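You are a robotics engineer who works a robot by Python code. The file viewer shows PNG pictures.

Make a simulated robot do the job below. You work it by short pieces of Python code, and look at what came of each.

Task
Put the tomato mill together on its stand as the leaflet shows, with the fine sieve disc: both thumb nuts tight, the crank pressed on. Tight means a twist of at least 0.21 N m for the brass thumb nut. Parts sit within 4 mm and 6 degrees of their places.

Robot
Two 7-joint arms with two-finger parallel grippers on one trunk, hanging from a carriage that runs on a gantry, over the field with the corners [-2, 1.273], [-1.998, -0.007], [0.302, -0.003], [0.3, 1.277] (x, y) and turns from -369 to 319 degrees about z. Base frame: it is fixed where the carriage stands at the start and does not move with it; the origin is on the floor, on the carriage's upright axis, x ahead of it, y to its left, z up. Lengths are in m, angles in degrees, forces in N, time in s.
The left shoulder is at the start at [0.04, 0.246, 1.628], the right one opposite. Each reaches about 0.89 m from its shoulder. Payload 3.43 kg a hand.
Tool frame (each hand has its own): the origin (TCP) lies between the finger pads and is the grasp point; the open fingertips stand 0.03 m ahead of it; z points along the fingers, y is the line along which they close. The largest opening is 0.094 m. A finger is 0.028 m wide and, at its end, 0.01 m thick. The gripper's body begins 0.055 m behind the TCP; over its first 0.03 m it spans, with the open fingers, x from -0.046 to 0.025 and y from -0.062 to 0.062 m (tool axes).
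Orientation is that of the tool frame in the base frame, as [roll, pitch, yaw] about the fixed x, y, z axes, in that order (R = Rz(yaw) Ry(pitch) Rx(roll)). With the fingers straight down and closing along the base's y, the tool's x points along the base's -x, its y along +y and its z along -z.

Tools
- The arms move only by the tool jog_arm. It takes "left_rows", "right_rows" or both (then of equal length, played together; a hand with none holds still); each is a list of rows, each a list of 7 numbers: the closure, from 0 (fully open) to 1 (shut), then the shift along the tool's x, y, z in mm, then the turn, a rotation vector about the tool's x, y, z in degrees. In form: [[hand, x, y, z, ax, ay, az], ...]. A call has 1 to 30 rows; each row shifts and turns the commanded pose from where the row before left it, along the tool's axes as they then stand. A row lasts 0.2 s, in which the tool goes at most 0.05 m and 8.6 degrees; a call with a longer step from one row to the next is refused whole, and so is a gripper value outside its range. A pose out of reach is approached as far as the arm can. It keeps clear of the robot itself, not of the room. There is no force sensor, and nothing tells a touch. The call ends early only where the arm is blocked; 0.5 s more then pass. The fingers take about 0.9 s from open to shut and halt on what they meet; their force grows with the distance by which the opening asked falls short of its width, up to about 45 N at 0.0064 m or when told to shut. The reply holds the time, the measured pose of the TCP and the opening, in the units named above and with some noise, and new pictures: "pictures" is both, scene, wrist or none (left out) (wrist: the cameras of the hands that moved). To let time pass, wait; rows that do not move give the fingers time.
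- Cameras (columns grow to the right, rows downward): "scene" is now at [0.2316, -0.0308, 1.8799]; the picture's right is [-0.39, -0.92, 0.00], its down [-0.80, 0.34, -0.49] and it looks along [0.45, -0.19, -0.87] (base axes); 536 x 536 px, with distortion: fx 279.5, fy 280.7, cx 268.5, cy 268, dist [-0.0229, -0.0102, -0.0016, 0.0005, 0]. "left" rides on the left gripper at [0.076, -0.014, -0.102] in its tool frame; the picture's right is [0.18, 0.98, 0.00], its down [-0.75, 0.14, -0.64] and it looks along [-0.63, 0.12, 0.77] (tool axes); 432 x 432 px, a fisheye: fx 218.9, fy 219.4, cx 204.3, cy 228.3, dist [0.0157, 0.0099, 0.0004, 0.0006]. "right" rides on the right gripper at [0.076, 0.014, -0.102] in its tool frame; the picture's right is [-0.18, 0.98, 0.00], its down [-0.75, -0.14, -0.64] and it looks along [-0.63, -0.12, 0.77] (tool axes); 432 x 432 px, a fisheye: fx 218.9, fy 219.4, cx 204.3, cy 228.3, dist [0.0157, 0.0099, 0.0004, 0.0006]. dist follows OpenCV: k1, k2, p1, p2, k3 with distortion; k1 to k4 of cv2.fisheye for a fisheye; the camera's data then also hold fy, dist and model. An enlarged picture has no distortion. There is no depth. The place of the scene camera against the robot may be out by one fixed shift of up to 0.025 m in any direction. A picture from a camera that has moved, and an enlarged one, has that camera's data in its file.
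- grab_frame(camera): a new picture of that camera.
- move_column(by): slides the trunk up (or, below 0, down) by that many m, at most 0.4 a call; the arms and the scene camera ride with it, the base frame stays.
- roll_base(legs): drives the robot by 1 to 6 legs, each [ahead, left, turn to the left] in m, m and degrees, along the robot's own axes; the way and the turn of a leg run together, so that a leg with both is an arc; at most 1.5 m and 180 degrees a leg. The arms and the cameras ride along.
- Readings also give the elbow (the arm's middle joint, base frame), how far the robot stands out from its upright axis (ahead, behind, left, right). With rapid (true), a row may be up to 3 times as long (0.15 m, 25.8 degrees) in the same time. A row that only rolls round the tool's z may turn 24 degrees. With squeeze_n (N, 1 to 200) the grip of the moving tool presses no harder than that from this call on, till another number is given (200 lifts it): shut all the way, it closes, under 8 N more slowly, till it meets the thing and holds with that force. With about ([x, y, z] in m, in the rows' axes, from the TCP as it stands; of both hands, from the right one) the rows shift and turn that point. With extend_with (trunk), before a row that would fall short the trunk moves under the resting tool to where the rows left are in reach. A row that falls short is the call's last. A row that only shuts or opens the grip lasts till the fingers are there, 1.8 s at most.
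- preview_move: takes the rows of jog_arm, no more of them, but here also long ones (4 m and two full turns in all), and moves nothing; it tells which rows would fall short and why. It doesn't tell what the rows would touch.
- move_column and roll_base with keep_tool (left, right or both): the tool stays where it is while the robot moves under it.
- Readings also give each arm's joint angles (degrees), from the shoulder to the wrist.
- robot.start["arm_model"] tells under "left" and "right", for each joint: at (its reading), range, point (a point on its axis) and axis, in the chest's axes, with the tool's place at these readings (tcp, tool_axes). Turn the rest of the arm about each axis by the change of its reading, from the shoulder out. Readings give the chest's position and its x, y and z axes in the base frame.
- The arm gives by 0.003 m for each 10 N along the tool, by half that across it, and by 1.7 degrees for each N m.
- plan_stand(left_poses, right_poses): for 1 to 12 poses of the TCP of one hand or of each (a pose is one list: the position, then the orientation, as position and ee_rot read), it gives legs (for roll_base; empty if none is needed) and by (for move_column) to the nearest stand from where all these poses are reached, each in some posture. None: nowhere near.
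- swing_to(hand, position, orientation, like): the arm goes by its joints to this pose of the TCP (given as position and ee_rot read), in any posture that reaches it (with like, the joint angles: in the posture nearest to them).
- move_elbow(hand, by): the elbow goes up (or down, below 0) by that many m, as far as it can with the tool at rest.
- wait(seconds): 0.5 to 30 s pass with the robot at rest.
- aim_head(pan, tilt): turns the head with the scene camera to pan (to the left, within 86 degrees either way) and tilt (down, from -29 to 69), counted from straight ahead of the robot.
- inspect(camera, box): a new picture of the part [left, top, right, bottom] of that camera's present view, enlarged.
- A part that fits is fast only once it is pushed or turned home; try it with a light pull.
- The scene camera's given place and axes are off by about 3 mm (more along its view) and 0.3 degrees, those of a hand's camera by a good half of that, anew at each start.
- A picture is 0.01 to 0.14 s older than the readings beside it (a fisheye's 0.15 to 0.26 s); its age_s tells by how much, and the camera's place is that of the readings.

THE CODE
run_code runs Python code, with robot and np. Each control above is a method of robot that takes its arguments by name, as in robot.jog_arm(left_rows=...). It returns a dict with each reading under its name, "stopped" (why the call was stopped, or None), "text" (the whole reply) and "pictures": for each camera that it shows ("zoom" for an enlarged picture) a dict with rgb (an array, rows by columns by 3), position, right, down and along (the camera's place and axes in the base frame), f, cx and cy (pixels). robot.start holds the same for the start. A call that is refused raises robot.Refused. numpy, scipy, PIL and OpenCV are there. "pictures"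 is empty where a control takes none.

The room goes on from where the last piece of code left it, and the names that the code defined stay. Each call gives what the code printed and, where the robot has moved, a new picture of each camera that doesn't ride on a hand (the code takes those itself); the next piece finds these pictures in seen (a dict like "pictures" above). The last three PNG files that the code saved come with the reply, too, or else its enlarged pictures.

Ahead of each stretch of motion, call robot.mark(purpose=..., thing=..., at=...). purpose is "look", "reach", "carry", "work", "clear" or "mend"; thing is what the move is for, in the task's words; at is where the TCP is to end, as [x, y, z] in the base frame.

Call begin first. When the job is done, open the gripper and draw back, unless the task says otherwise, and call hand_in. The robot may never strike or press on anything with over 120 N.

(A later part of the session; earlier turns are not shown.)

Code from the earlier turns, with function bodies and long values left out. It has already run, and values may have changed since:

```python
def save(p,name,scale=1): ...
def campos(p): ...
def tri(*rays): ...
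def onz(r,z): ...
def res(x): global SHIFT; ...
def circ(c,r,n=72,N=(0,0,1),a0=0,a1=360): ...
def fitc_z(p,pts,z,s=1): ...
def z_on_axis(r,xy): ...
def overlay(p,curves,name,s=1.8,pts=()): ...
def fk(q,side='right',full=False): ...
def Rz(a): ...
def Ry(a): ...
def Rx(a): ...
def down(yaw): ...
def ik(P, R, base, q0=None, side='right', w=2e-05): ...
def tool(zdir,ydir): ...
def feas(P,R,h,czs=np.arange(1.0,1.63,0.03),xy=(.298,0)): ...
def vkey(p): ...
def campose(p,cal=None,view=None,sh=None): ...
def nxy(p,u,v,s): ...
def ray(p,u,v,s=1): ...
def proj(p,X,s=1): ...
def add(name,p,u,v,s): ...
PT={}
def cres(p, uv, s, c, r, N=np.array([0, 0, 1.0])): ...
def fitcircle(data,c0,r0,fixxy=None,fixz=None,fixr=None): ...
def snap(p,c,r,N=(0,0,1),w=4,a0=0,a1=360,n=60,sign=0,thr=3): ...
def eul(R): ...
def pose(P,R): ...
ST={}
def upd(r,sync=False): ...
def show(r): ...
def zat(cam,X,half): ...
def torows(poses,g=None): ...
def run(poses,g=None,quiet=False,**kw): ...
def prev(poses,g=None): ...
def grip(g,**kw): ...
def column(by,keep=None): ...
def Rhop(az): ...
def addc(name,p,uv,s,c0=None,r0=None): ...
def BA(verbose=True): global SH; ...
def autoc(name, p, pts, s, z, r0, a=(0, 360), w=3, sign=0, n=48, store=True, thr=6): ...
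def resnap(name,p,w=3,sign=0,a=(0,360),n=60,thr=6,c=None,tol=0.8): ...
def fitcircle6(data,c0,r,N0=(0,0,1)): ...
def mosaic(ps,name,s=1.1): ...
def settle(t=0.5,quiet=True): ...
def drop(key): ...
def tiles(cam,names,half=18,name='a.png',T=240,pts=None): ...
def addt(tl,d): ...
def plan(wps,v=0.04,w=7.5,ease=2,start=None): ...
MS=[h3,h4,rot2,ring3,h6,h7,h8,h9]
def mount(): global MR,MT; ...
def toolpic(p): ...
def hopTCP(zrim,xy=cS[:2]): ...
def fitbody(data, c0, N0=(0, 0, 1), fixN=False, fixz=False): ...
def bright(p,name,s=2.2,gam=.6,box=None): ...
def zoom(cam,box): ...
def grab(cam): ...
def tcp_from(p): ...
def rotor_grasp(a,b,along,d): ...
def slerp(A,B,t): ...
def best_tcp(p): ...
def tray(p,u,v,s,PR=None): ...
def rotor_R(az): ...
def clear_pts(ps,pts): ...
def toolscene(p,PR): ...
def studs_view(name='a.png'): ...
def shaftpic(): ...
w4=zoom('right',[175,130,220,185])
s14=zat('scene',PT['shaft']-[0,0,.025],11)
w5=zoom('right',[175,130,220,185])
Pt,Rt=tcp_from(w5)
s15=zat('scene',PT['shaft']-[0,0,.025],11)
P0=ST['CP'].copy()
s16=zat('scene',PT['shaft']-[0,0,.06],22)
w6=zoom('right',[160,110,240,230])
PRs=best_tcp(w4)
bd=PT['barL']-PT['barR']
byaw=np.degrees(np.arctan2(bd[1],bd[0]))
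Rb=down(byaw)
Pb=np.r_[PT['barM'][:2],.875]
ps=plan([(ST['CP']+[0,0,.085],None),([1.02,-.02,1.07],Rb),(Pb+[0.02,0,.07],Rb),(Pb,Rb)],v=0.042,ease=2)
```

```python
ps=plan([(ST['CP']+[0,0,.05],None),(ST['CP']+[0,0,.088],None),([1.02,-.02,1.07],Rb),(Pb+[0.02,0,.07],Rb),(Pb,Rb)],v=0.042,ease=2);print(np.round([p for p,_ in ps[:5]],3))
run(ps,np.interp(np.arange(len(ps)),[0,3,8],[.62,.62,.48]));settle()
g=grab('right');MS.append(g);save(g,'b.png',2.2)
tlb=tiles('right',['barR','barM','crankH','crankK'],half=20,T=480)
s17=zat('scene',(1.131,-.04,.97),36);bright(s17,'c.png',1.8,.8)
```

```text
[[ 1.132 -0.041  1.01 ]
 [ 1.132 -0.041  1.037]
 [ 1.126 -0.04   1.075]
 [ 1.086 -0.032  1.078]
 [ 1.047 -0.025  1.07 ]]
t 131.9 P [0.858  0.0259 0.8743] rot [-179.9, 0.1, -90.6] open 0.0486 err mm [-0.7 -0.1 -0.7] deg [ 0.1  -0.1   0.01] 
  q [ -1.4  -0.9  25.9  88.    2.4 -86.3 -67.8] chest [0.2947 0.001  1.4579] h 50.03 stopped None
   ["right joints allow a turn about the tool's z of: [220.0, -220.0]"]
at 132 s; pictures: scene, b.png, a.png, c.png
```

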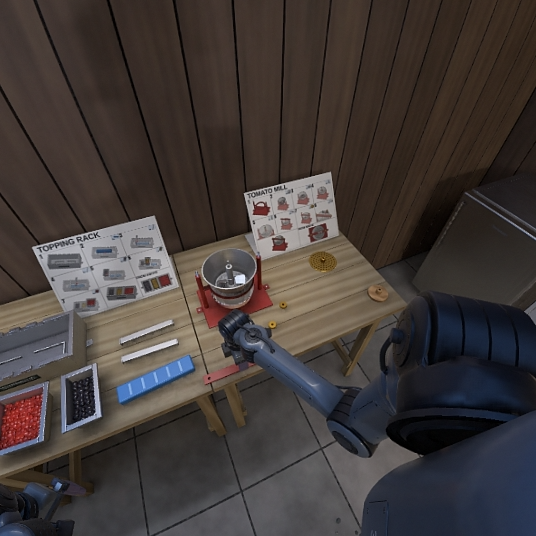

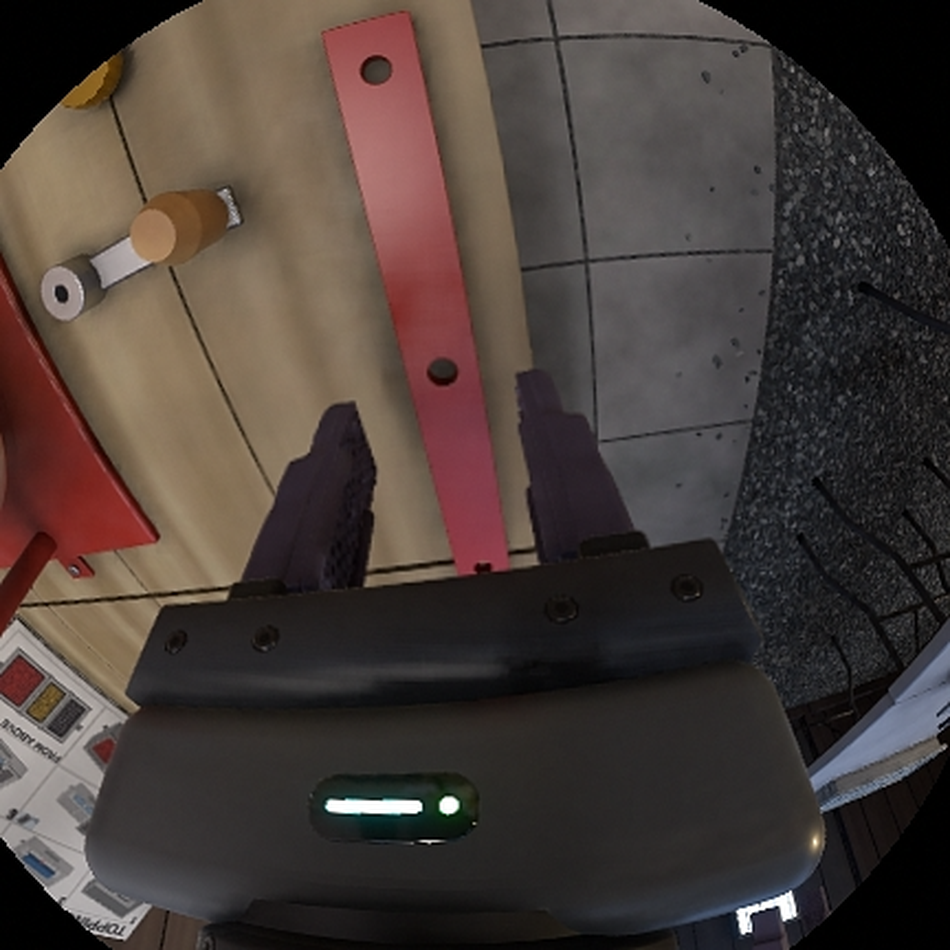

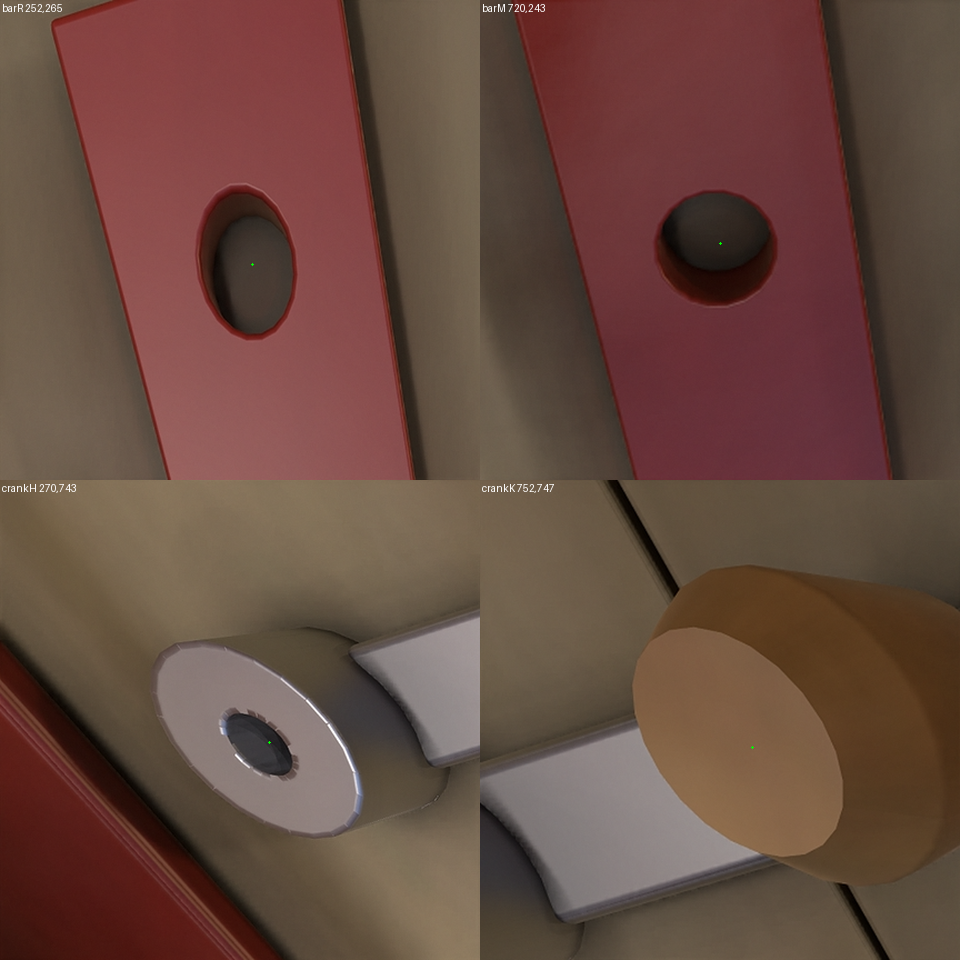

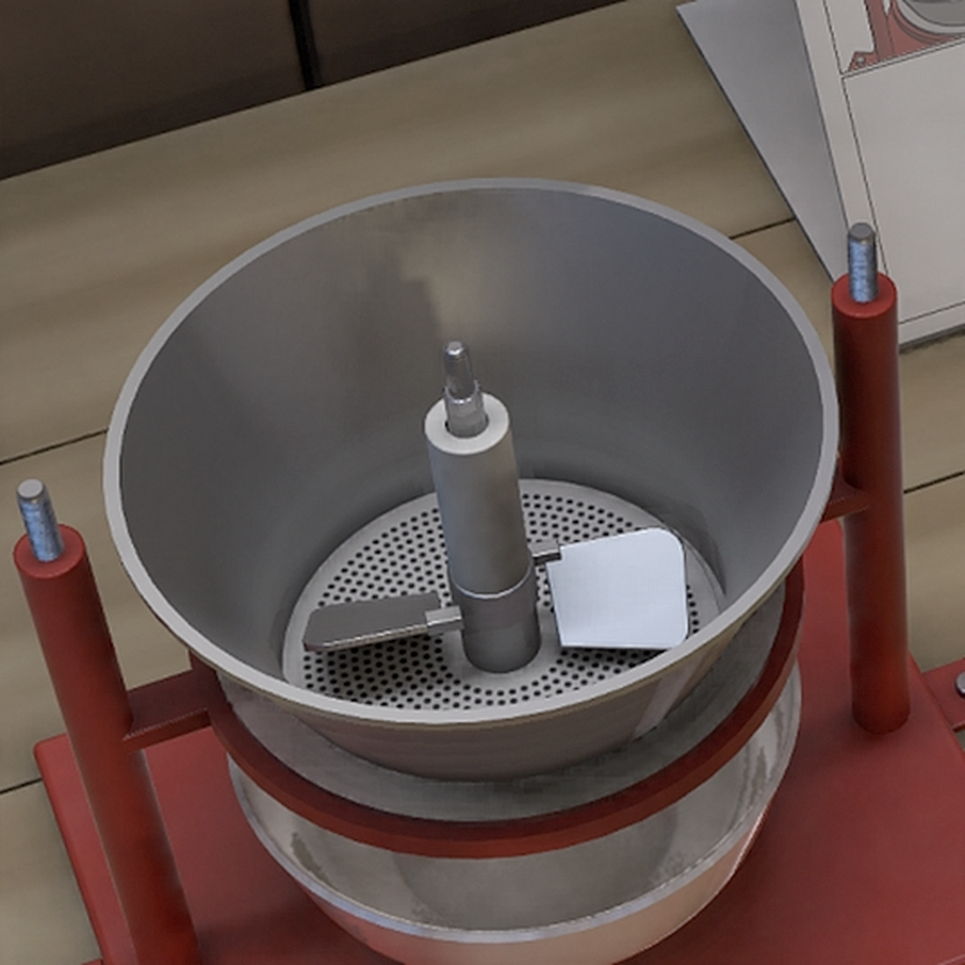

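```python
addt(tlb,{'barR':(246,262),'barM':(716,248),'crankH':(259,744),'crankK':(738,742)})
add('shaft',s17,455,347,1.8);add('studL',s17,31,488,1.8);add('studR',s17,861,230,1.8)
BA(['barR','barM','barL','crankH','crankK','shaft','studL','studR','X1','E1'])
z=tlb['barR'];s=z['off'][2];zb_=PT['barR'][2]
print('end hole',fitc_z(z,[(200,250),(243,188),(294,272),(254,334)],zb_,s),'width',np.linalg.norm(onz(ray(z,115,262,s),zb_)-onz(ray(z,382,235,s),zb_)))
z=tlb['barM'];print('mid hole',fitc_z(z,[(660-480,246),(716-480,193),(773-480,246),(716-480,302)],zb_,s), 'bottom',z_on_axis(ray(z,716-480,270,s),onz(ray(z,716-480,302,s),zb_)))
print('post top',z_on_axis(ray(s17,48,550,1.8),PT['studL']),z_on_axis(ray(s17,864,294,1.8),PT['studR']),'sleeve top',z_on_axis(ray(s17,467,424,1.8),PT['shaft']))
Pt,Rt=best_tcp(tlb['barM']);print(Pt,ST['CP'])
```

```text
barM [0.8588 0.0261 0.8081] sd [0.4 0.4 0.8] res [0.5 0.7 1.  0.3 0.4 0.  0.3 0.4]
barL [0.8601 0.138  0.8075] sd [0.6 0.5 1. ] res [0.2 0.6 0.1 0.3 0.5 0.4]
barR [ 0.8577 -0.0858  0.808 ] sd [0.3 0.3 0.7] res [0.3 0.1 0.2 0.4 0.2 0.2 0.3 0.2 0.2 0.1]
crankH [ 0.9973 -0.0536  0.818 ] sd [0.5 0.3 0.8] res [0.4 0.2 0.4 0.4 0.2 0.4 0.1 0.4 0.3 0.8 0.6]
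crankK [ 0.9273 -0.0557  0.8463] sd [0.4 0.3 0.7] res [0.2 0.3 0.5 0.4 0.8 0.1 0.8 0.7]
studL [1.1319 0.0711 1.0163] sd [0.5 0.4 0.5] res [0.7 0.6 0.8 0.5 0.4 0.1 0.2 0.2 0.3 0.2]
studR [ 1.1332 -0.1528  1.0159] sd [0.3 0.3 0.4] res [0.5 0.2 0.5 0.7 0.8 0.5 1.9 0.4 0.2 0.3 0.6 0.6]
X1 [0.9551 0.1389 0.7991] sd [1.9 1.  2.1] res [0.6 0.4]
E1 [ 0.957  -0.6586  0.7993] sd [0.9 1.4 1.9] res [0.5 0.9 1.2]
shaft [ 1.1323 -0.0405  1.0196] sd [0.9 0.4 0.7] res [0.8 0.3 0.7]
right [ 1.49 -0.26 -1.12] [-0.025  0.201  0.104] sd [0.3 0.4 0.4] [0.06 0.05 0.05]
left [0.31 1.64 0.41] [-0.093 -0.068 -0.082] sd [0.8 1.1 0.8] [0.1  0.08 0.07]
scene [-1.82  2.01  0.6 ] [-0.219 -0.178 -0.045] sd [1.6 2.1 2.1] [0.08 0.07 0.05]
SH [-0.0108  0.0078 -0.0108] cost 75.2 162 486 view corr rms mm [0.2  0.25 0.13]
end hole (array([ 0.8576, -0.0857,  0.808 ]), np.float64(0.00491754150867493), np.float64(2.3330776185742705e-05)) width 0.028194749392268473
mid hole (array([0.8588, 0.0263, 0.808 ]), np.float64(0.005751671855749512), np.float64(6.459292936645903e-05)) bottom [0.86   0.032  0.8006]
post top [1.1319 0.0714 0.9926] [ 1.1331 -0.1531  0.9914] sleeve top [ 1.1324 -0.0401  0.9901]
[0.8586 0.026  0.8747] [0.8587 0.026  0.875 ]
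at 132 s; pictures: none, as the robot has not moved
```

```python
bd=PT['barL']-PT['barR'];Rb=down(np.degrees(np.arctan2(bd[1],bd[0])))
Pg=np.r_[PT['barM'][:2],.8319]
run(plan([(Pg,Rb)],v=0.015,ease=1),.56)
grip(1.0,squeeze_n=30);settle(quiet=False)
def barpics(): return zoom('right',[135,0,205,70]),zoom('right',[165,150,235,220])
b0=barpics()
robot.mark(purpose='carry',thing='cross bar',at=[1.1325,-0.041,1.024])
run(plan([(ST['CP']+[0,0,.025],None)],v=0.01,ease=1));settle(quiet=False)
b1=barpics();mosaic(list(b0)+list(b1),'a.png')
g=grab('right');save(g,'b.png',2.2)
```

```text
t 133.6 P [0.8585 0.0268 0.8316] rot [180.0, 0.1, -90.6] open 0.0417 err mm [-0.3  0.7 -0.3] deg [ 0.1  -0.    0.02] 
  q [  0.1  -0.3  26.4  79.3   1.8 -79.3 -67.5] chest [0.2946 0.0009 1.4579] h 50.03 stopped None
   ["right joints allow a turn about the tool's z of: [360.0, -220.0]"]
t 134.8 P [0.8587 0.0268 0.8318] rot [180.0, 0.1, -90.6] open 0.0279 err mm [-0.1  0.7 -0.1] deg [ 0.1  -0.    0.02] 
  q [  0.2  -0.3  26.4  79.3   1.8 -79.3 -67.5] chest [0.2946 0.0009 1.4579] h 50.03 stopped None
   ["right joints allow a turn about the tool's z of: [360.0, -220.0]"]
t 135.3 P [0.8585 0.0268 0.8317] rot [180.0, 0.2, -90.6] open 0.0279 err mm [-0.3  0.7 -0.2] deg [ 0.2  -0.    0.02] 
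  q [  0.2  -0.3  26.4  79.3   1.8 -79.3 -67.5] chest [0.2946 0.0009 1.4579] h 50.03 stopped None
t 136.4 P [0.8581 0.026  0.8572] rot [180.0, 0.1, -90.5] open 0.0279 err mm [-0.7 -0.1  0.3] deg [ 0.1  -0.    0.12] 
  q [ -1.   -0.7  26.1  84.7   1.7 -83.4 -67.2] chest [0.2946 0.0009 1.4579] h 50.03 stopped None
   ["right joints allow a turn about the tool's z of: [190.0, -220.0]"]
t 136.9 P [0.8583 0.0262 0.857 ] rot [180.0, 0.1, -90.6] open 0.0279 err mm [-0.5  0.1  0.1] deg [ 0.1  -0.    0.02] 
  q [ -0.9  -0.7  26.2  84.6   1.7 -83.4 -67.2] chest [0.2946 0.0009 1.4579] h 50.03 stopped None
at 137 s; pictures: scene, a.png, b.png
```

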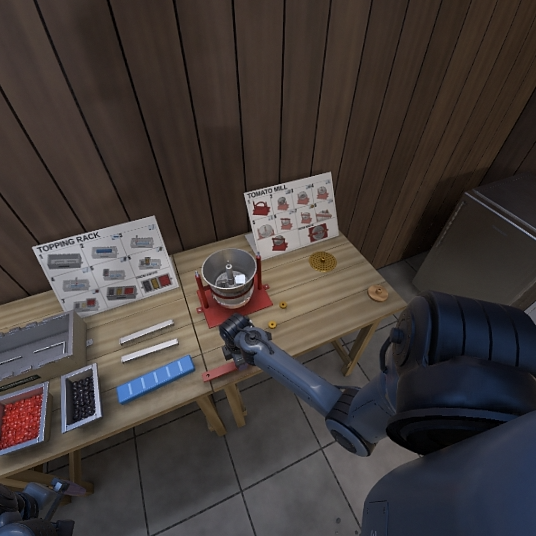

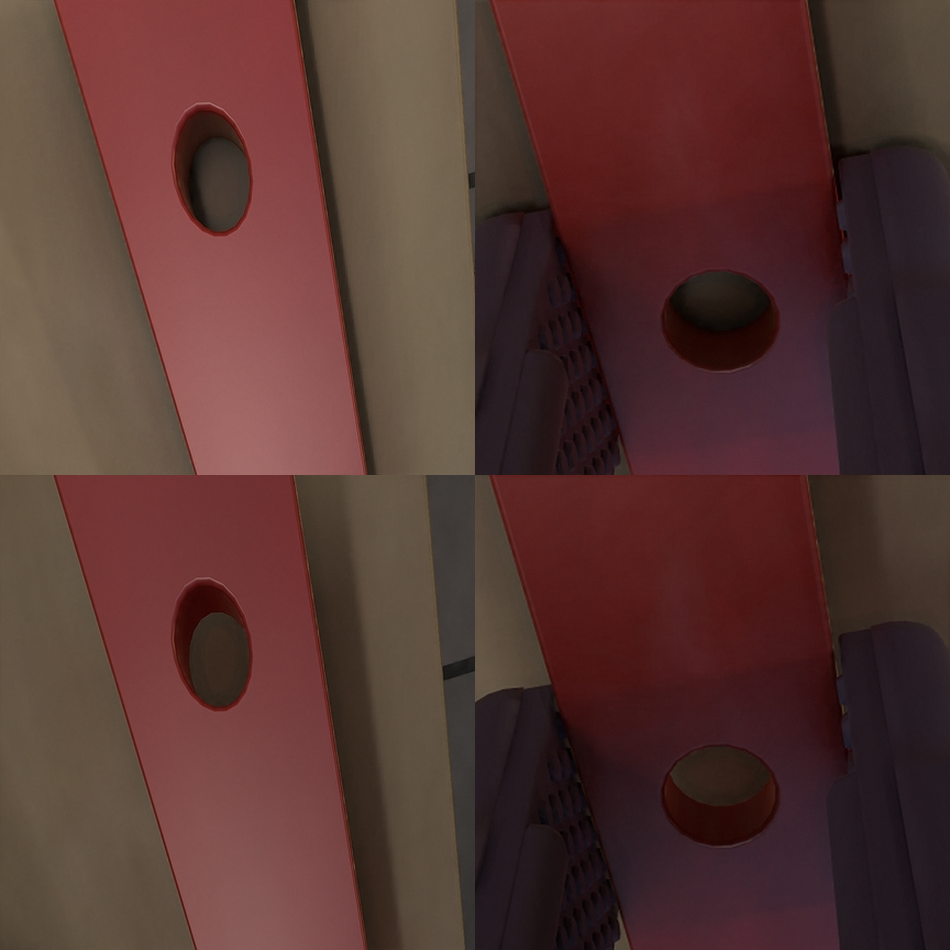

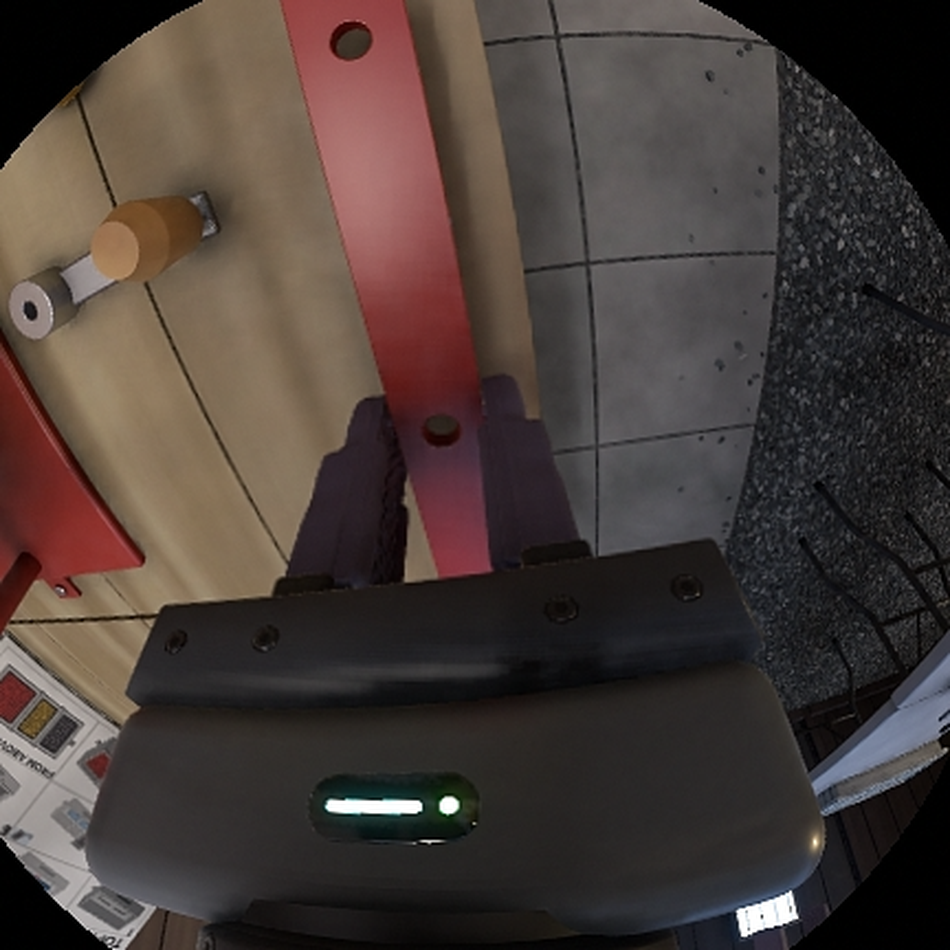

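```python
def onzt(p,u,v,s,z): return onz(ray(toolpic(p),u,v,s),z)
zt_=.0238
hR_t,r1,_=fitc_z(toolpic(b1[0]),[(174,160),(204,106),(249,180),(220,233)],zt_,1.1);hM_t,r2,_=fitc_z(toolpic(b1[1]),[(190,320),(246,273),(301,320),(246,368)],zt_,1.1)
print(hR_t,r1,hM_t,r2,np.linalg.norm(hR_t-hM_t))
hR_t[:2]=hM_t[:2]+(hR_t-hM_t)[:2]/np.linalg.norm((hR_t-hM_t)[:2])*.1119;hL_t=2*hM_t-hR_t
sd_=PT['studL']-PT['studR'];syaw=np.degrees(np.arctan2(sd_[1],sd_[0]));off=np.degrees(np.arctan2((hR_t-hM_t)[1],(hR_t-hM_t)[0]));print(syaw,off)
Rb2=down(syaw+off);print(Rb2@(hL_t-hR_t),sd_)
mid=(PT['studL']+PT['studR'])/2
Pb2=np.r_[mid[:2],1.0196+.004+.008]-Rb2@hM_t;print(Pb2)
ps=plan([(ST['CP']+[0.01,0,.08],None),([.97,-.02,1.065],Rb2),(Pb2+[-.04,0,.008],Rb2),(Pb2,Rb2)],v=0.035,ease=3);prev(ps+plan([(Pb2-[0,0,.035],Rb2)],start=ps[-1]));print(np.round([p for p,_ in ps],3))
```

```text
[0.112  0.0003 0.0238] 0.004943977351133931 [-0.0002  0.0002  0.0238] 0.005793384238807045 0.11214228937169647
90.32330387226168 0.0527174684096704
[-0.0013  0.2238  0.    ] [-0.0013  0.2239  0.0004]
[ 1.1328 -0.041   1.0554]
18 rows: every row is in reach
[[ 0.86   0.026  0.865]
 [ 0.863  0.026  0.882]
 [ 0.869  0.024  0.906]
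 [ 0.881  0.02   0.937]
 [ 0.896  0.014  0.966]
 [ 0.913  0.006  0.993]
 [ 0.934 -0.003  1.018]
 [ 0.958 -0.012  1.039]
 [ 0.986 -0.021  1.055]
 [ 1.017 -0.028  1.064]
 [ 1.05  -0.034  1.064]
 [ 1.083 -0.038  1.062]
 [ 1.108 -0.04   1.059]
 [ 1.125 -0.041  1.057]
 [ 1.133 -0.041  1.055]]
at 137 s; pictures: scene
```

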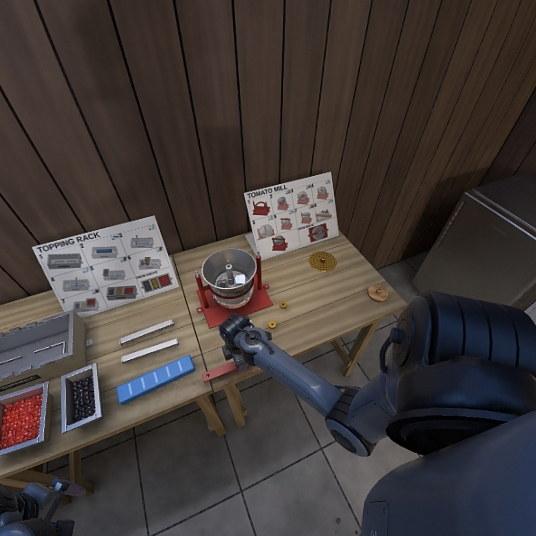

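```python
run(ps);settle(quiet=False)
def barcheck():
    global bw,bm,bsL,bsM,bsR
    bw=zoom('right',[145,0,185,40]);bm=zoom('right',[180,175,220,215]);MS.append(bw)
    Pt,Rt=tcp_from(bw);H=[Pt+Rt@h for h in (hL_t,hM_t,hR_t)];print('holes cam',*H);H2=[ST['P']+ST['R']@h for h in (hL_t,hM_t,hR_t)];print('holes rd ',*H2);print('targets  ',PT['studL'],PT['shaft'],PT['studR'])
    overlay(bw,[circ(H[2],.0049),circ(H[2]-[0,0,.008],.0049),circ(PT['studR'],.003)],'a.png',2.2)
    bsL=zat('scene',PT['studL'],10);overlay(bsL,[circ(H[0],.0049),circ(PT['studL']-[0,0,.0243],.009)],'b.png',1.8)
    bsM=zat('scene',PT['shaft']+[0,-.05,0],26);overlay(bsM,[circ(H[2],.0049),circ(PT['studR']-[0,0,.0243],.009),circ(PT['shaft']-[0,0,.0295],.011)],'c.png',1.8)
    return H
H=barcheck()
```

```text
t 140.4 P [ 1.1325 -0.0397  1.0573] rot [-179.9, 0.0, -89.5] open 0.0279 err mm [-0.3  1.3  1.9] deg [ 0.   -0.1   0.12] 
  q [ 37.4  29.1  33.1  49.   -5.4 -95.  -78. ] chest [0.2945 0.001  1.4579] h 50.03 stopped None
   ["right joints allow a turn about the tool's z of: [310.0, -150.0]"]
t 140.9 P [ 1.1321 -0.0396  1.0572] rot [-179.9, 0.0, -89.5] open 0.0279 err mm [-0.7  1.4  1.8] deg [ 0.   -0.1   0.12] 
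  q [ 37.3  29.1  33.1  49.1  -5.3 -95.  -78. ] chest [0.2945 0.0009 1.4579] h 50.03 stopped None
holes cam [1.1319 0.0715 1.0339] [ 1.1327 -0.0404  1.0338] [ 1.1336 -0.1523  1.0337]
holes rd  [1.131  0.0725 1.0334] [ 1.1319 -0.0394  1.0334] [ 1.1328 -0.1513  1.0334]
targets   [1.1319 0.0711 1.0163] [ 1.1323 -0.0405  1.0196] [ 1.1332 -0.1528  1.0159]
at 141 s; pictures: scene, a.png, b.png, c.png
```

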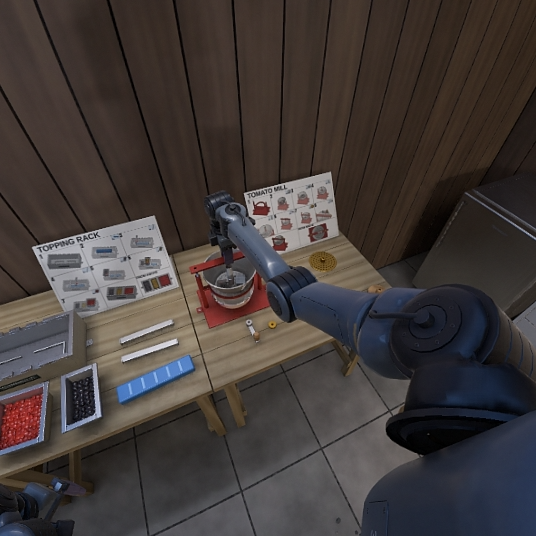

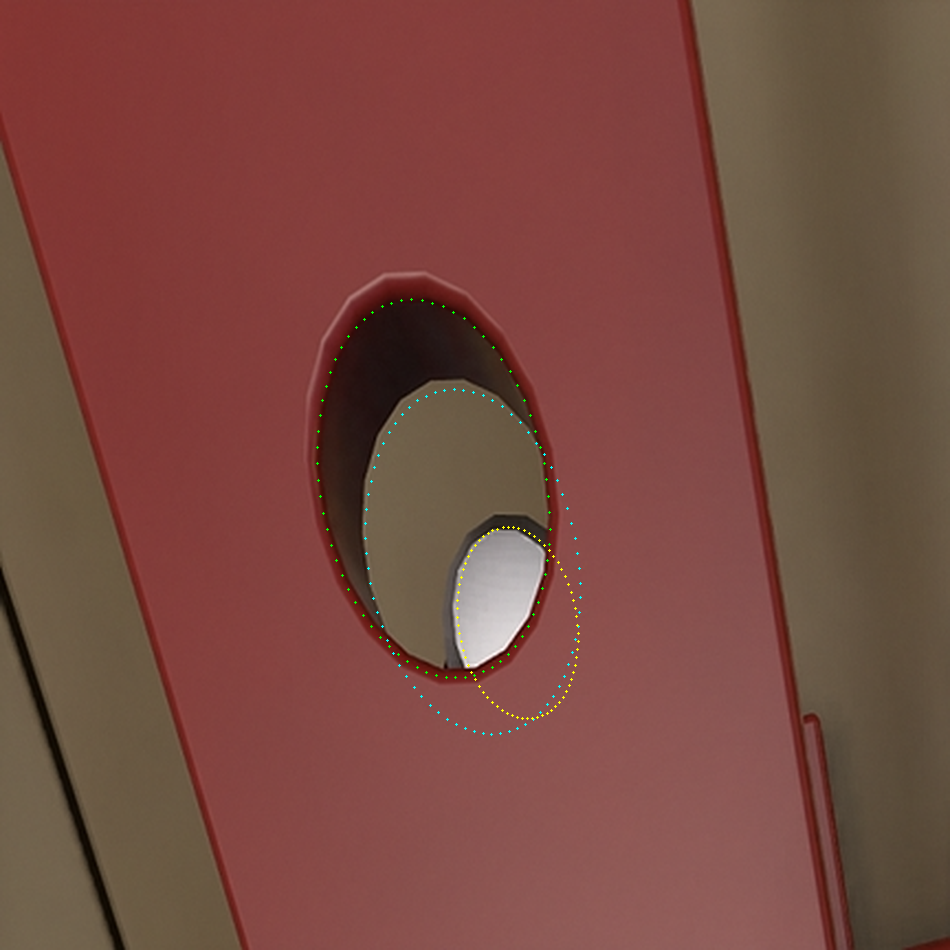

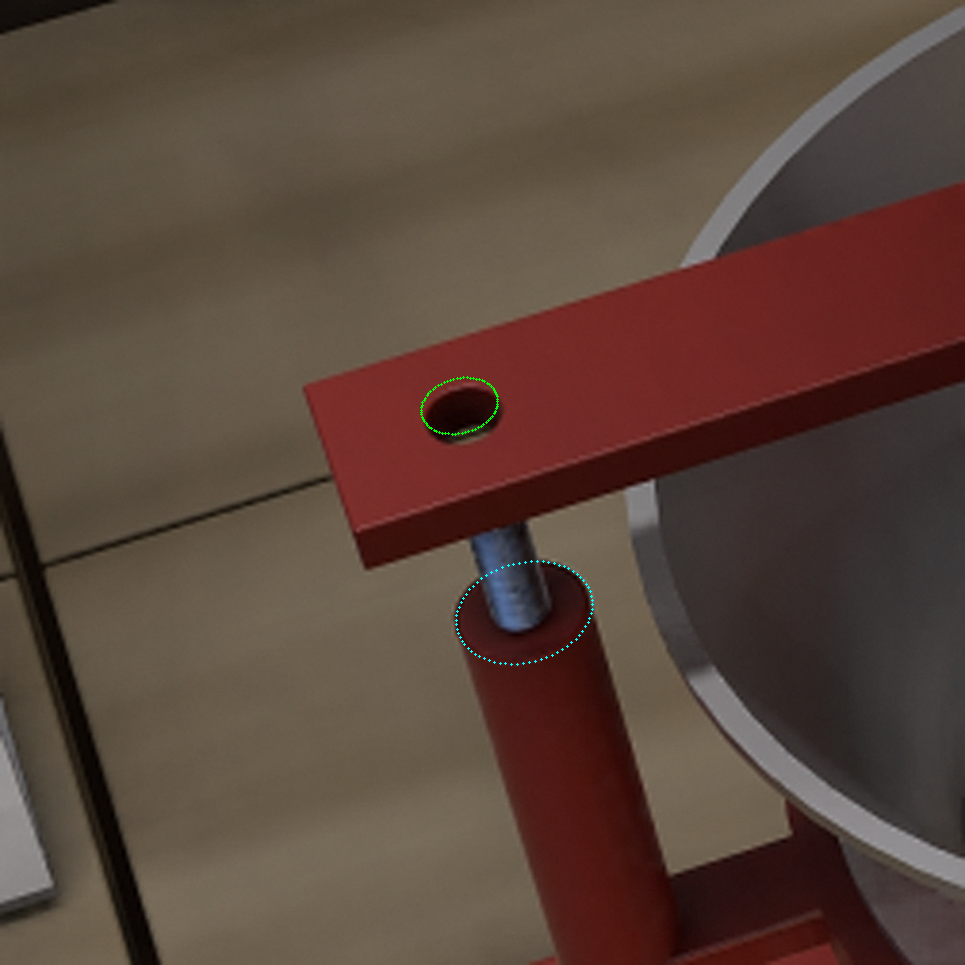

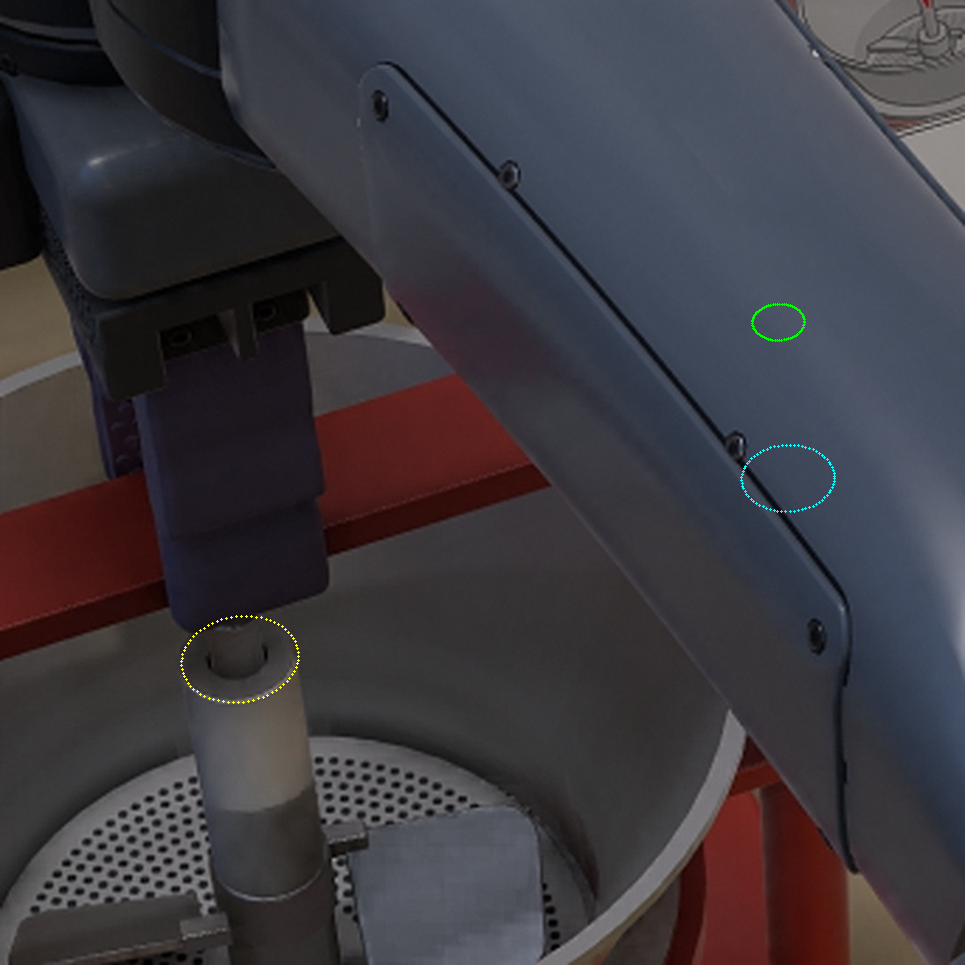

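```python
P0=ST['CP']+[0,-.0005,0];R1_=Rz(-.2)@ST['CR']
run(plan([(P0+[0,0,-.003],R1_),(P0+[0,0,-.0085],R1_)],v=0.004,ease=1));settle(quiet=False)
H=barcheck();bright(bm,'c.png',gam=.6)
```

```text
t 141.8 P [ 1.1329 -0.0405  1.0478] rot [-179.9, 0.0, -89.5] open 0.0279 err mm [0.1 1.  0.9] deg [ 0.   -0.1   0.32] 
  q [ 37.4  29.2  33.   47.6  -5.4 -93.6 -77.9] chest [0.2945 0.001  1.4579] h 50.03 stopped None
   ["right joints allow a turn about the tool's z of: [310.0, -150.0]"]
t 142.3 P [ 1.1329 -0.0405  1.0479] rot [-179.9, 0.0, -89.5] open 0.0279 err mm [0.1 1.  1. ] deg [ 0.   -0.1   0.32] 
  q [ 37.3  29.2  33.   47.7  -5.4 -93.6 -77.9] chest [0.2945 0.0009 1.4579] h 50.03 stopped None
holes cam [1.1328 0.0711 1.0234] [ 1.1335 -0.0408  1.0236] [ 1.1343 -0.1527  1.0238]
holes rd  [1.1318 0.0716 1.0241] [ 1.1327 -0.0403  1.0241] [ 1.1336 -0.1522  1.0241]
targets   [1.1319 0.0711 1.0163] [ 1.1323 -0.0405  1.0196] [ 1.1332 -0.1528  1.0159]
at 142 s; pictures: scene, a.png, b.png, c.png
```

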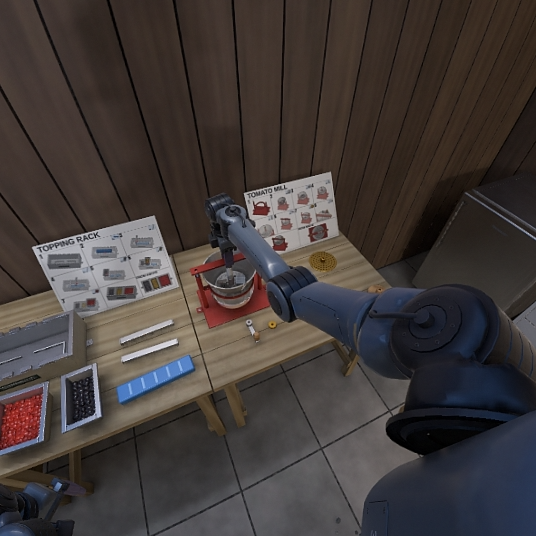

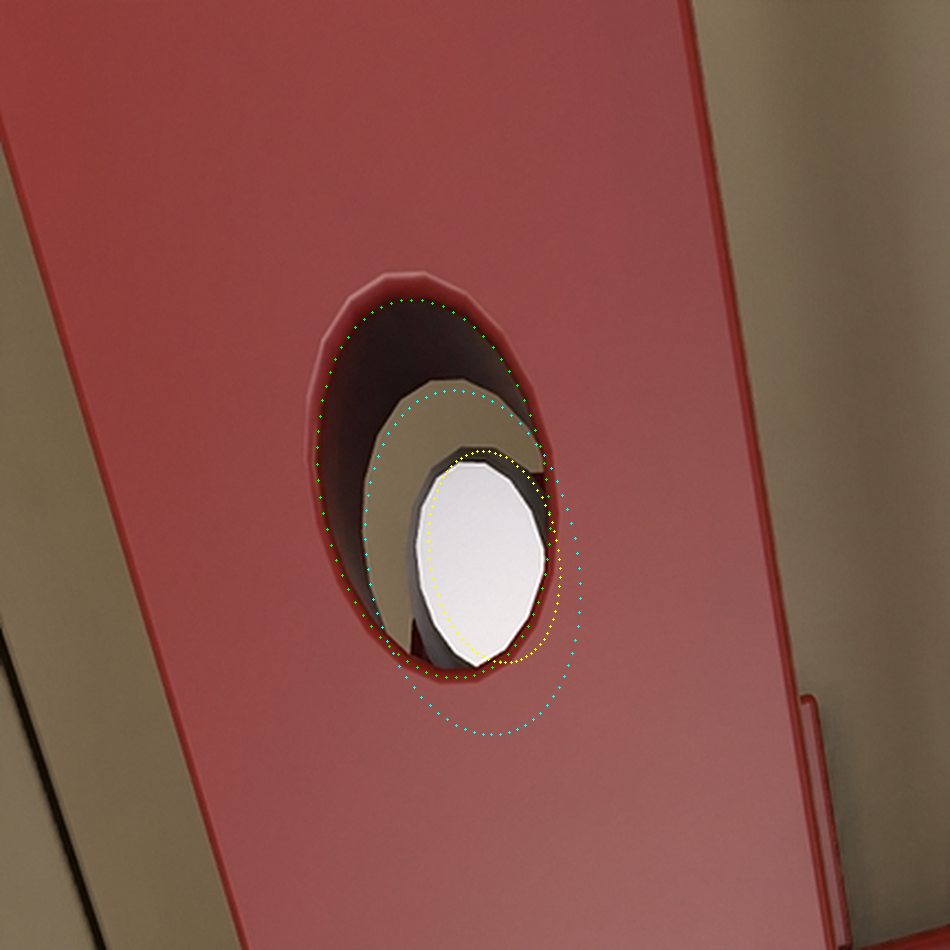

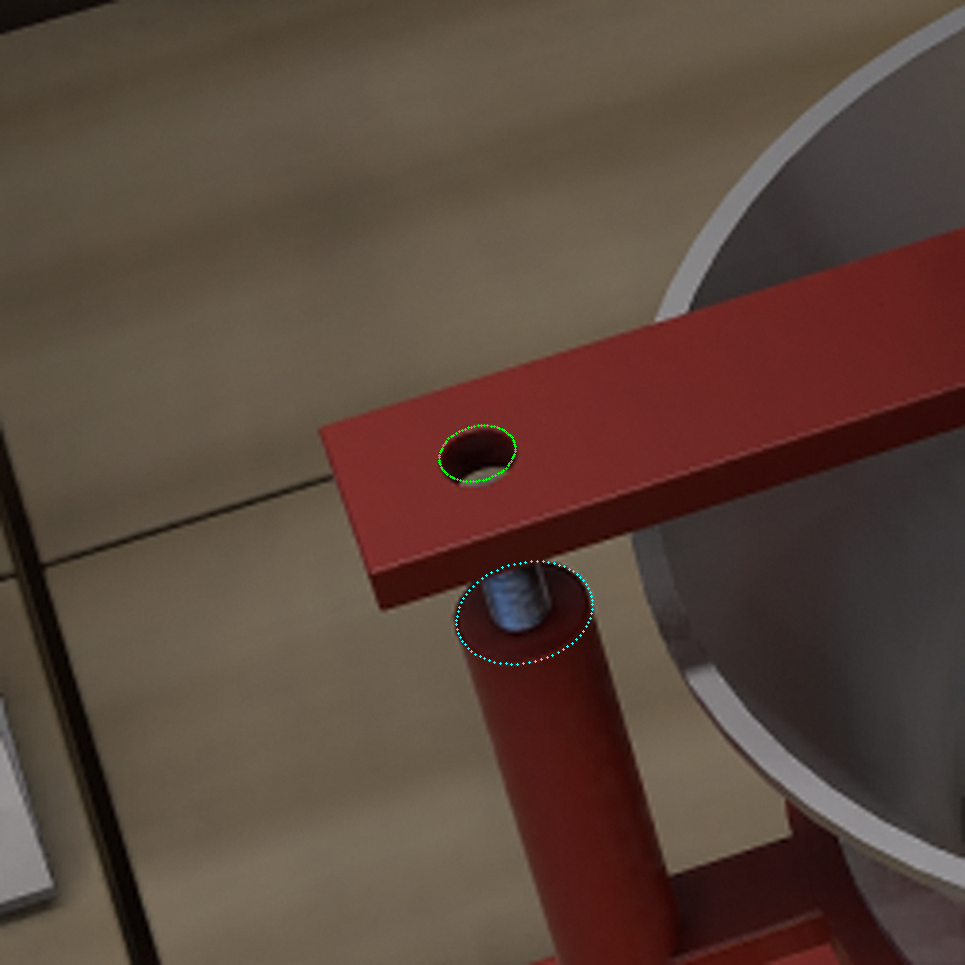

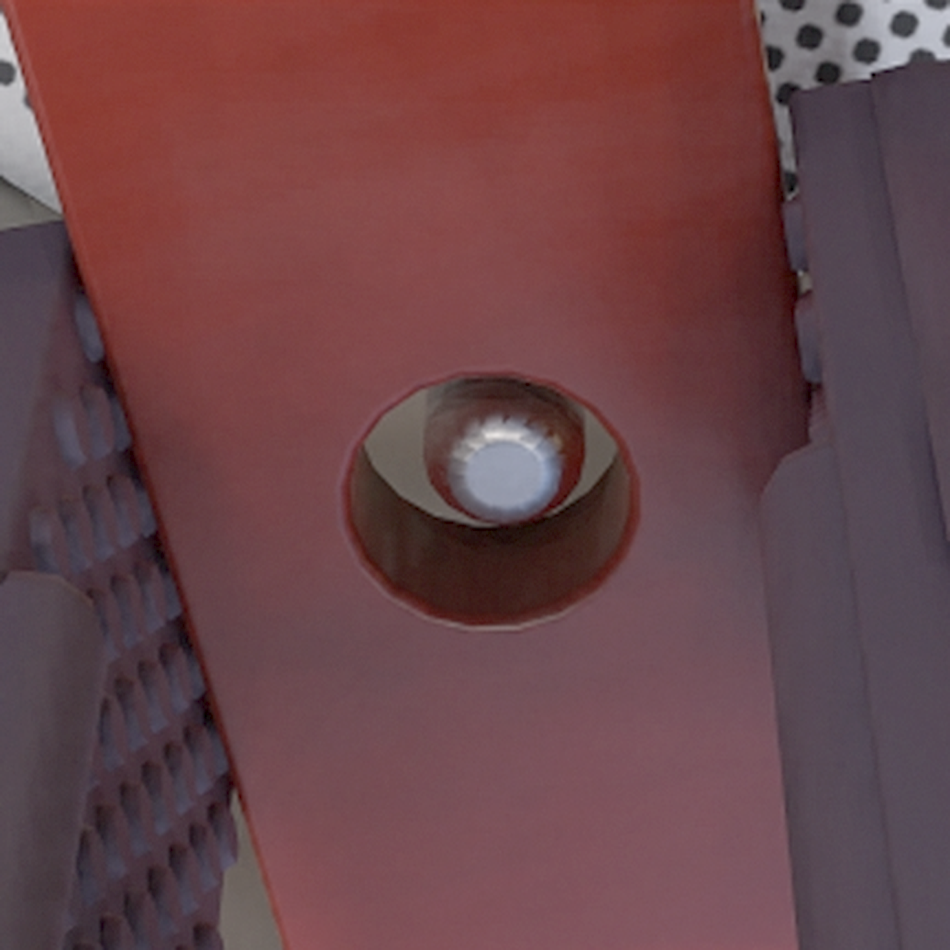

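```python
P0=ST['CP']+[-.0004,0,0];R1_=ST['CR']
run([(P0,R1_)]+plan([(P0+[0,0,-.007],R1_)],v=0.004,ease=0,start=(P0,R1_)))
e=(ST['P']-ST['CP'])[2]
if e<0.003:
    run(plan([(P0+[0,0,-.0155],R1_)],v=0.004,ease=0))
settle(quiet=False)
H=barcheck();bright(bm,'c.png',gam=.6)
```

```text
t 143.2 P [ 1.1321 -0.0417  1.04  ] rot [-179.9, 0.0, -89.7] open 0.0279 err mm [-0.3 -0.2  0.1] deg [ 0.   -0.1   0.12] 
  q [ 37.1  29.2  33.1  46.8  -5.4 -92.6 -77.9] chest [0.2945 0.0009 1.4579] h 50.03 stopped None
   ["right joints allow a turn about the tool's z of: [310.0, -150.0]"]
t 144.1 P [ 1.1328 -0.0409  1.0357] rot [-179.7, 0.2, -89.6] open 0.0279 err mm [0.4 0.6 4.3] deg [ 0.2  -0.3   0.22] 
  q [ 37.3  29.3  33.   45.6  -5.4 -91.5 -77.9] chest [0.295  0.001  1.4581] h 50.03 stopped None
   ["right joints allow a turn about the tool's z of: [310.0, -140.0]"]
t 144.6 P [ 1.1327 -0.0409  1.0357] rot [-179.7, 0.2, -89.6] open 0.0279 err mm [0.3 0.6 4.3] deg [ 0.2  -0.3   0.22] 
  q [ 37.3  29.3  33.   45.6  -5.5 -91.5 -77.9] chest [0.2949 0.001  1.4579] h 50.03 stopped None
holes cam [1.1324 0.071  1.0128] [ 1.1332 -0.0409  1.0126] [ 1.1339 -0.1528  1.0124]
holes rd  [1.1319 0.0712 1.0123] [ 1.1326 -0.0407  1.0119] [ 1.1333 -0.1525  1.0115]
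targets   [1.1319 0.0711 1.0163] [ 1.1323 -0.0405  1.0196] [ 1.1332 -0.1528  1.0159]
at 145 s; pictures: scene, a.png, b.png, c.png
```

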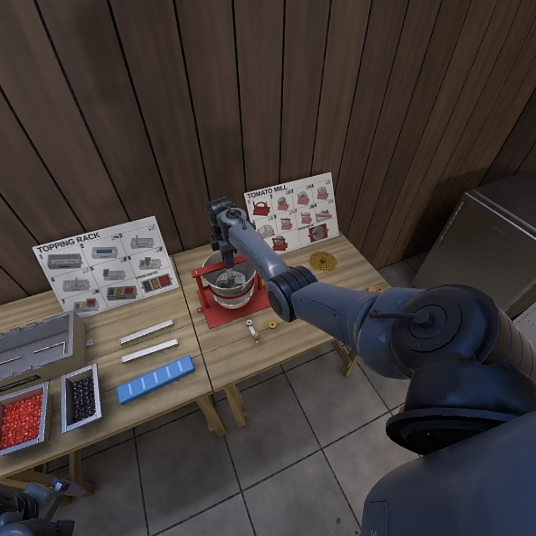

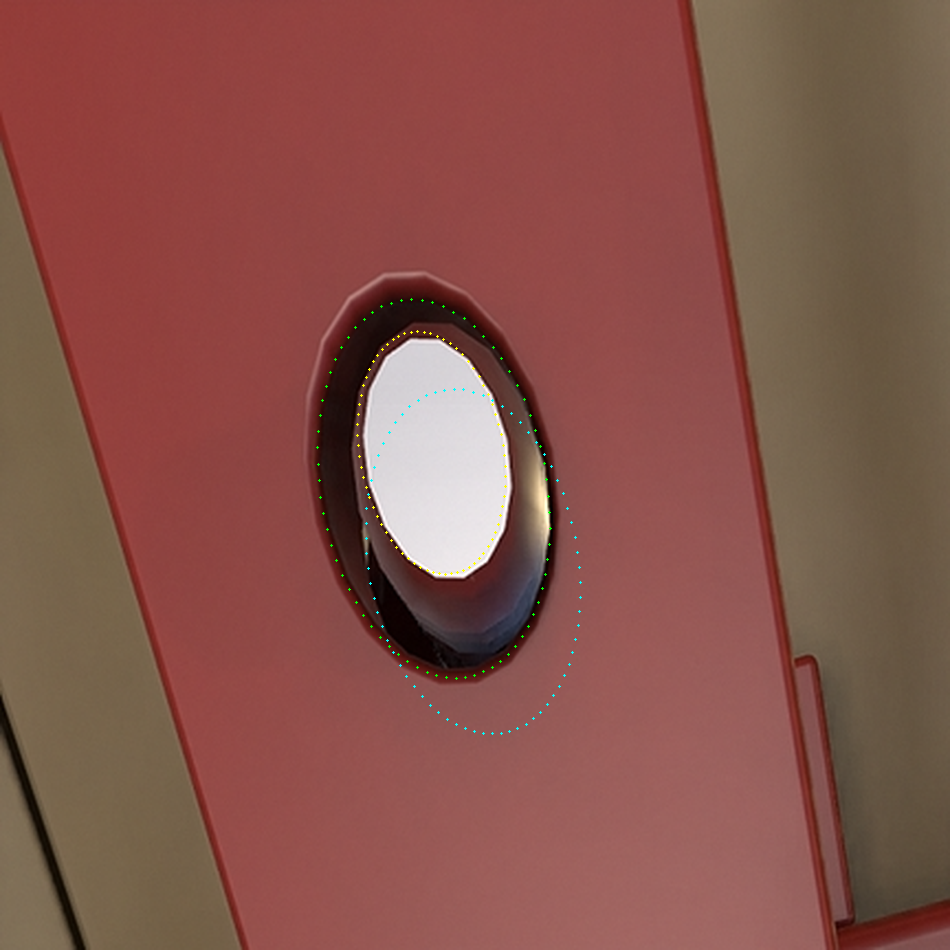

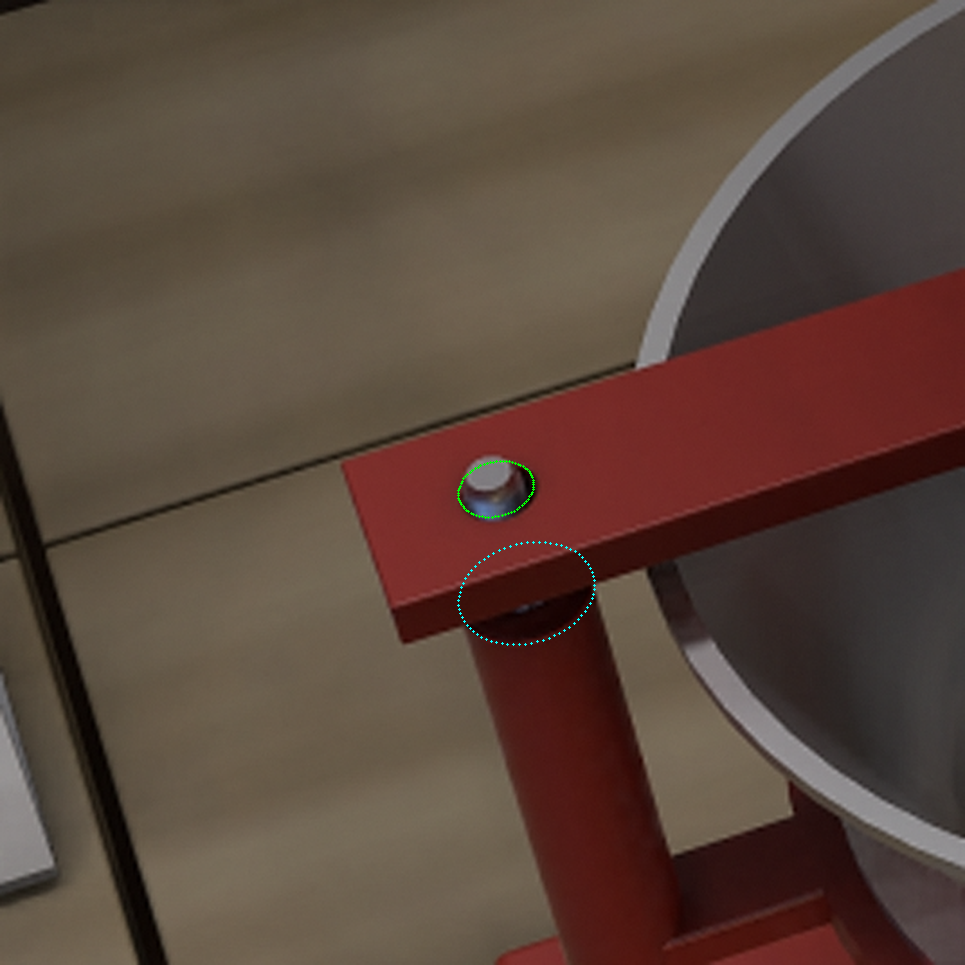

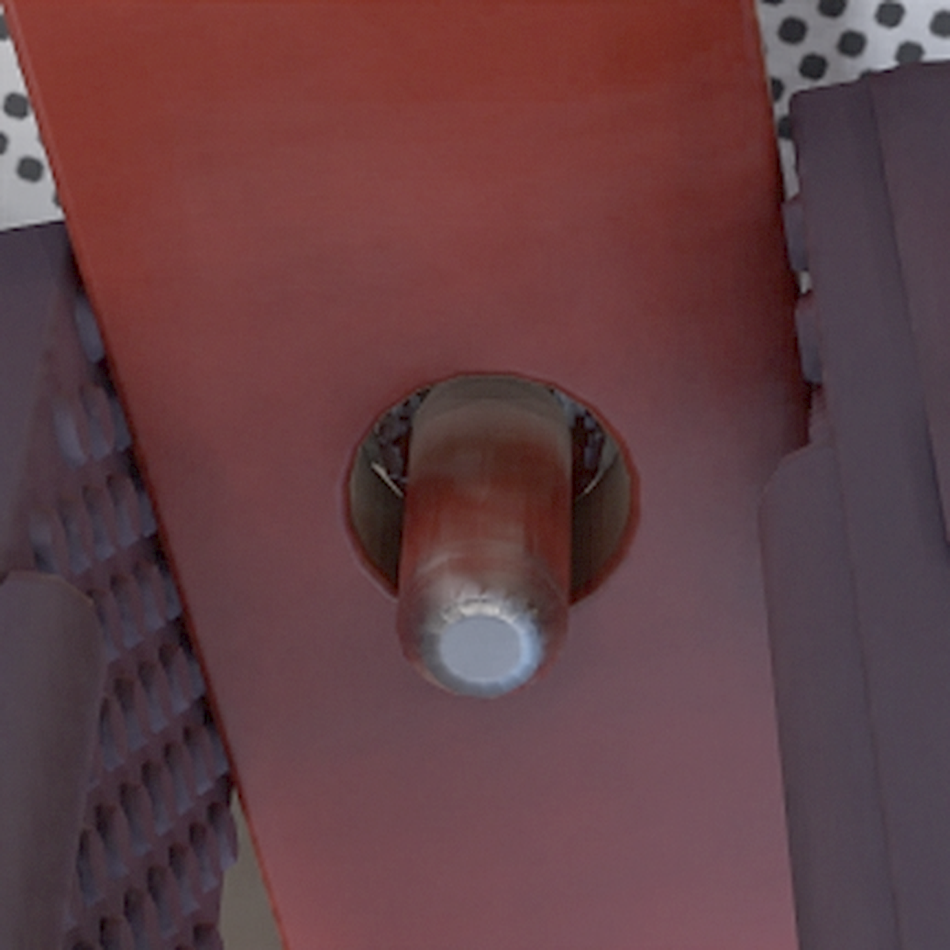

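```python
tp=toolpic(bm)
hm,r_,e=fitc_z(tp,[(350,495),(490,378),(633,495),(388,580),(600,577)],zt_+.0003,2.2);print('hole',hm,r_,e)
for dz_ in (.0070,.0075,.0080): print(dz_,'shaft top - hole',(onz(ray(tp,483,648,2.2),zt_-dz_)-hm)*1e3)
tw=toolpic(bw);print('stud R - hole',(onz(ray(tw,437,458,2.2),zt_-.0037)-hR_t)*1e3)
sx=onz(ray(tp,483,648,2.2),zt_-.0075)
overlay(tp,[circ(hm,.0058),circ(hm+[0,0,.0077],.0058),circ(sx+[0,0,.0155],.0049),circ(sx+[0,0,.002],.0034)],'a.png',2.2)
bz=zoom('right',[190,183,212,205]);bright(bz,'b.png',gam=.5)
```

```text
hole [-0.0003  0.0002  0.0241] 0.005865951404921078 2.1069107737191304e-05
0.007 shaft top - hole [-2.274 -0.747 -7.3  ]
0.0075 shaft top - hole [-1.9453 -0.6765 -7.8   ]
0.008 shaft top - hole [-1.6166 -0.6061 -8.3   ]
stud R - hole [-0.1357  0.9132 -3.7   ]
at 145 s; pictures: a.png, b.png
```

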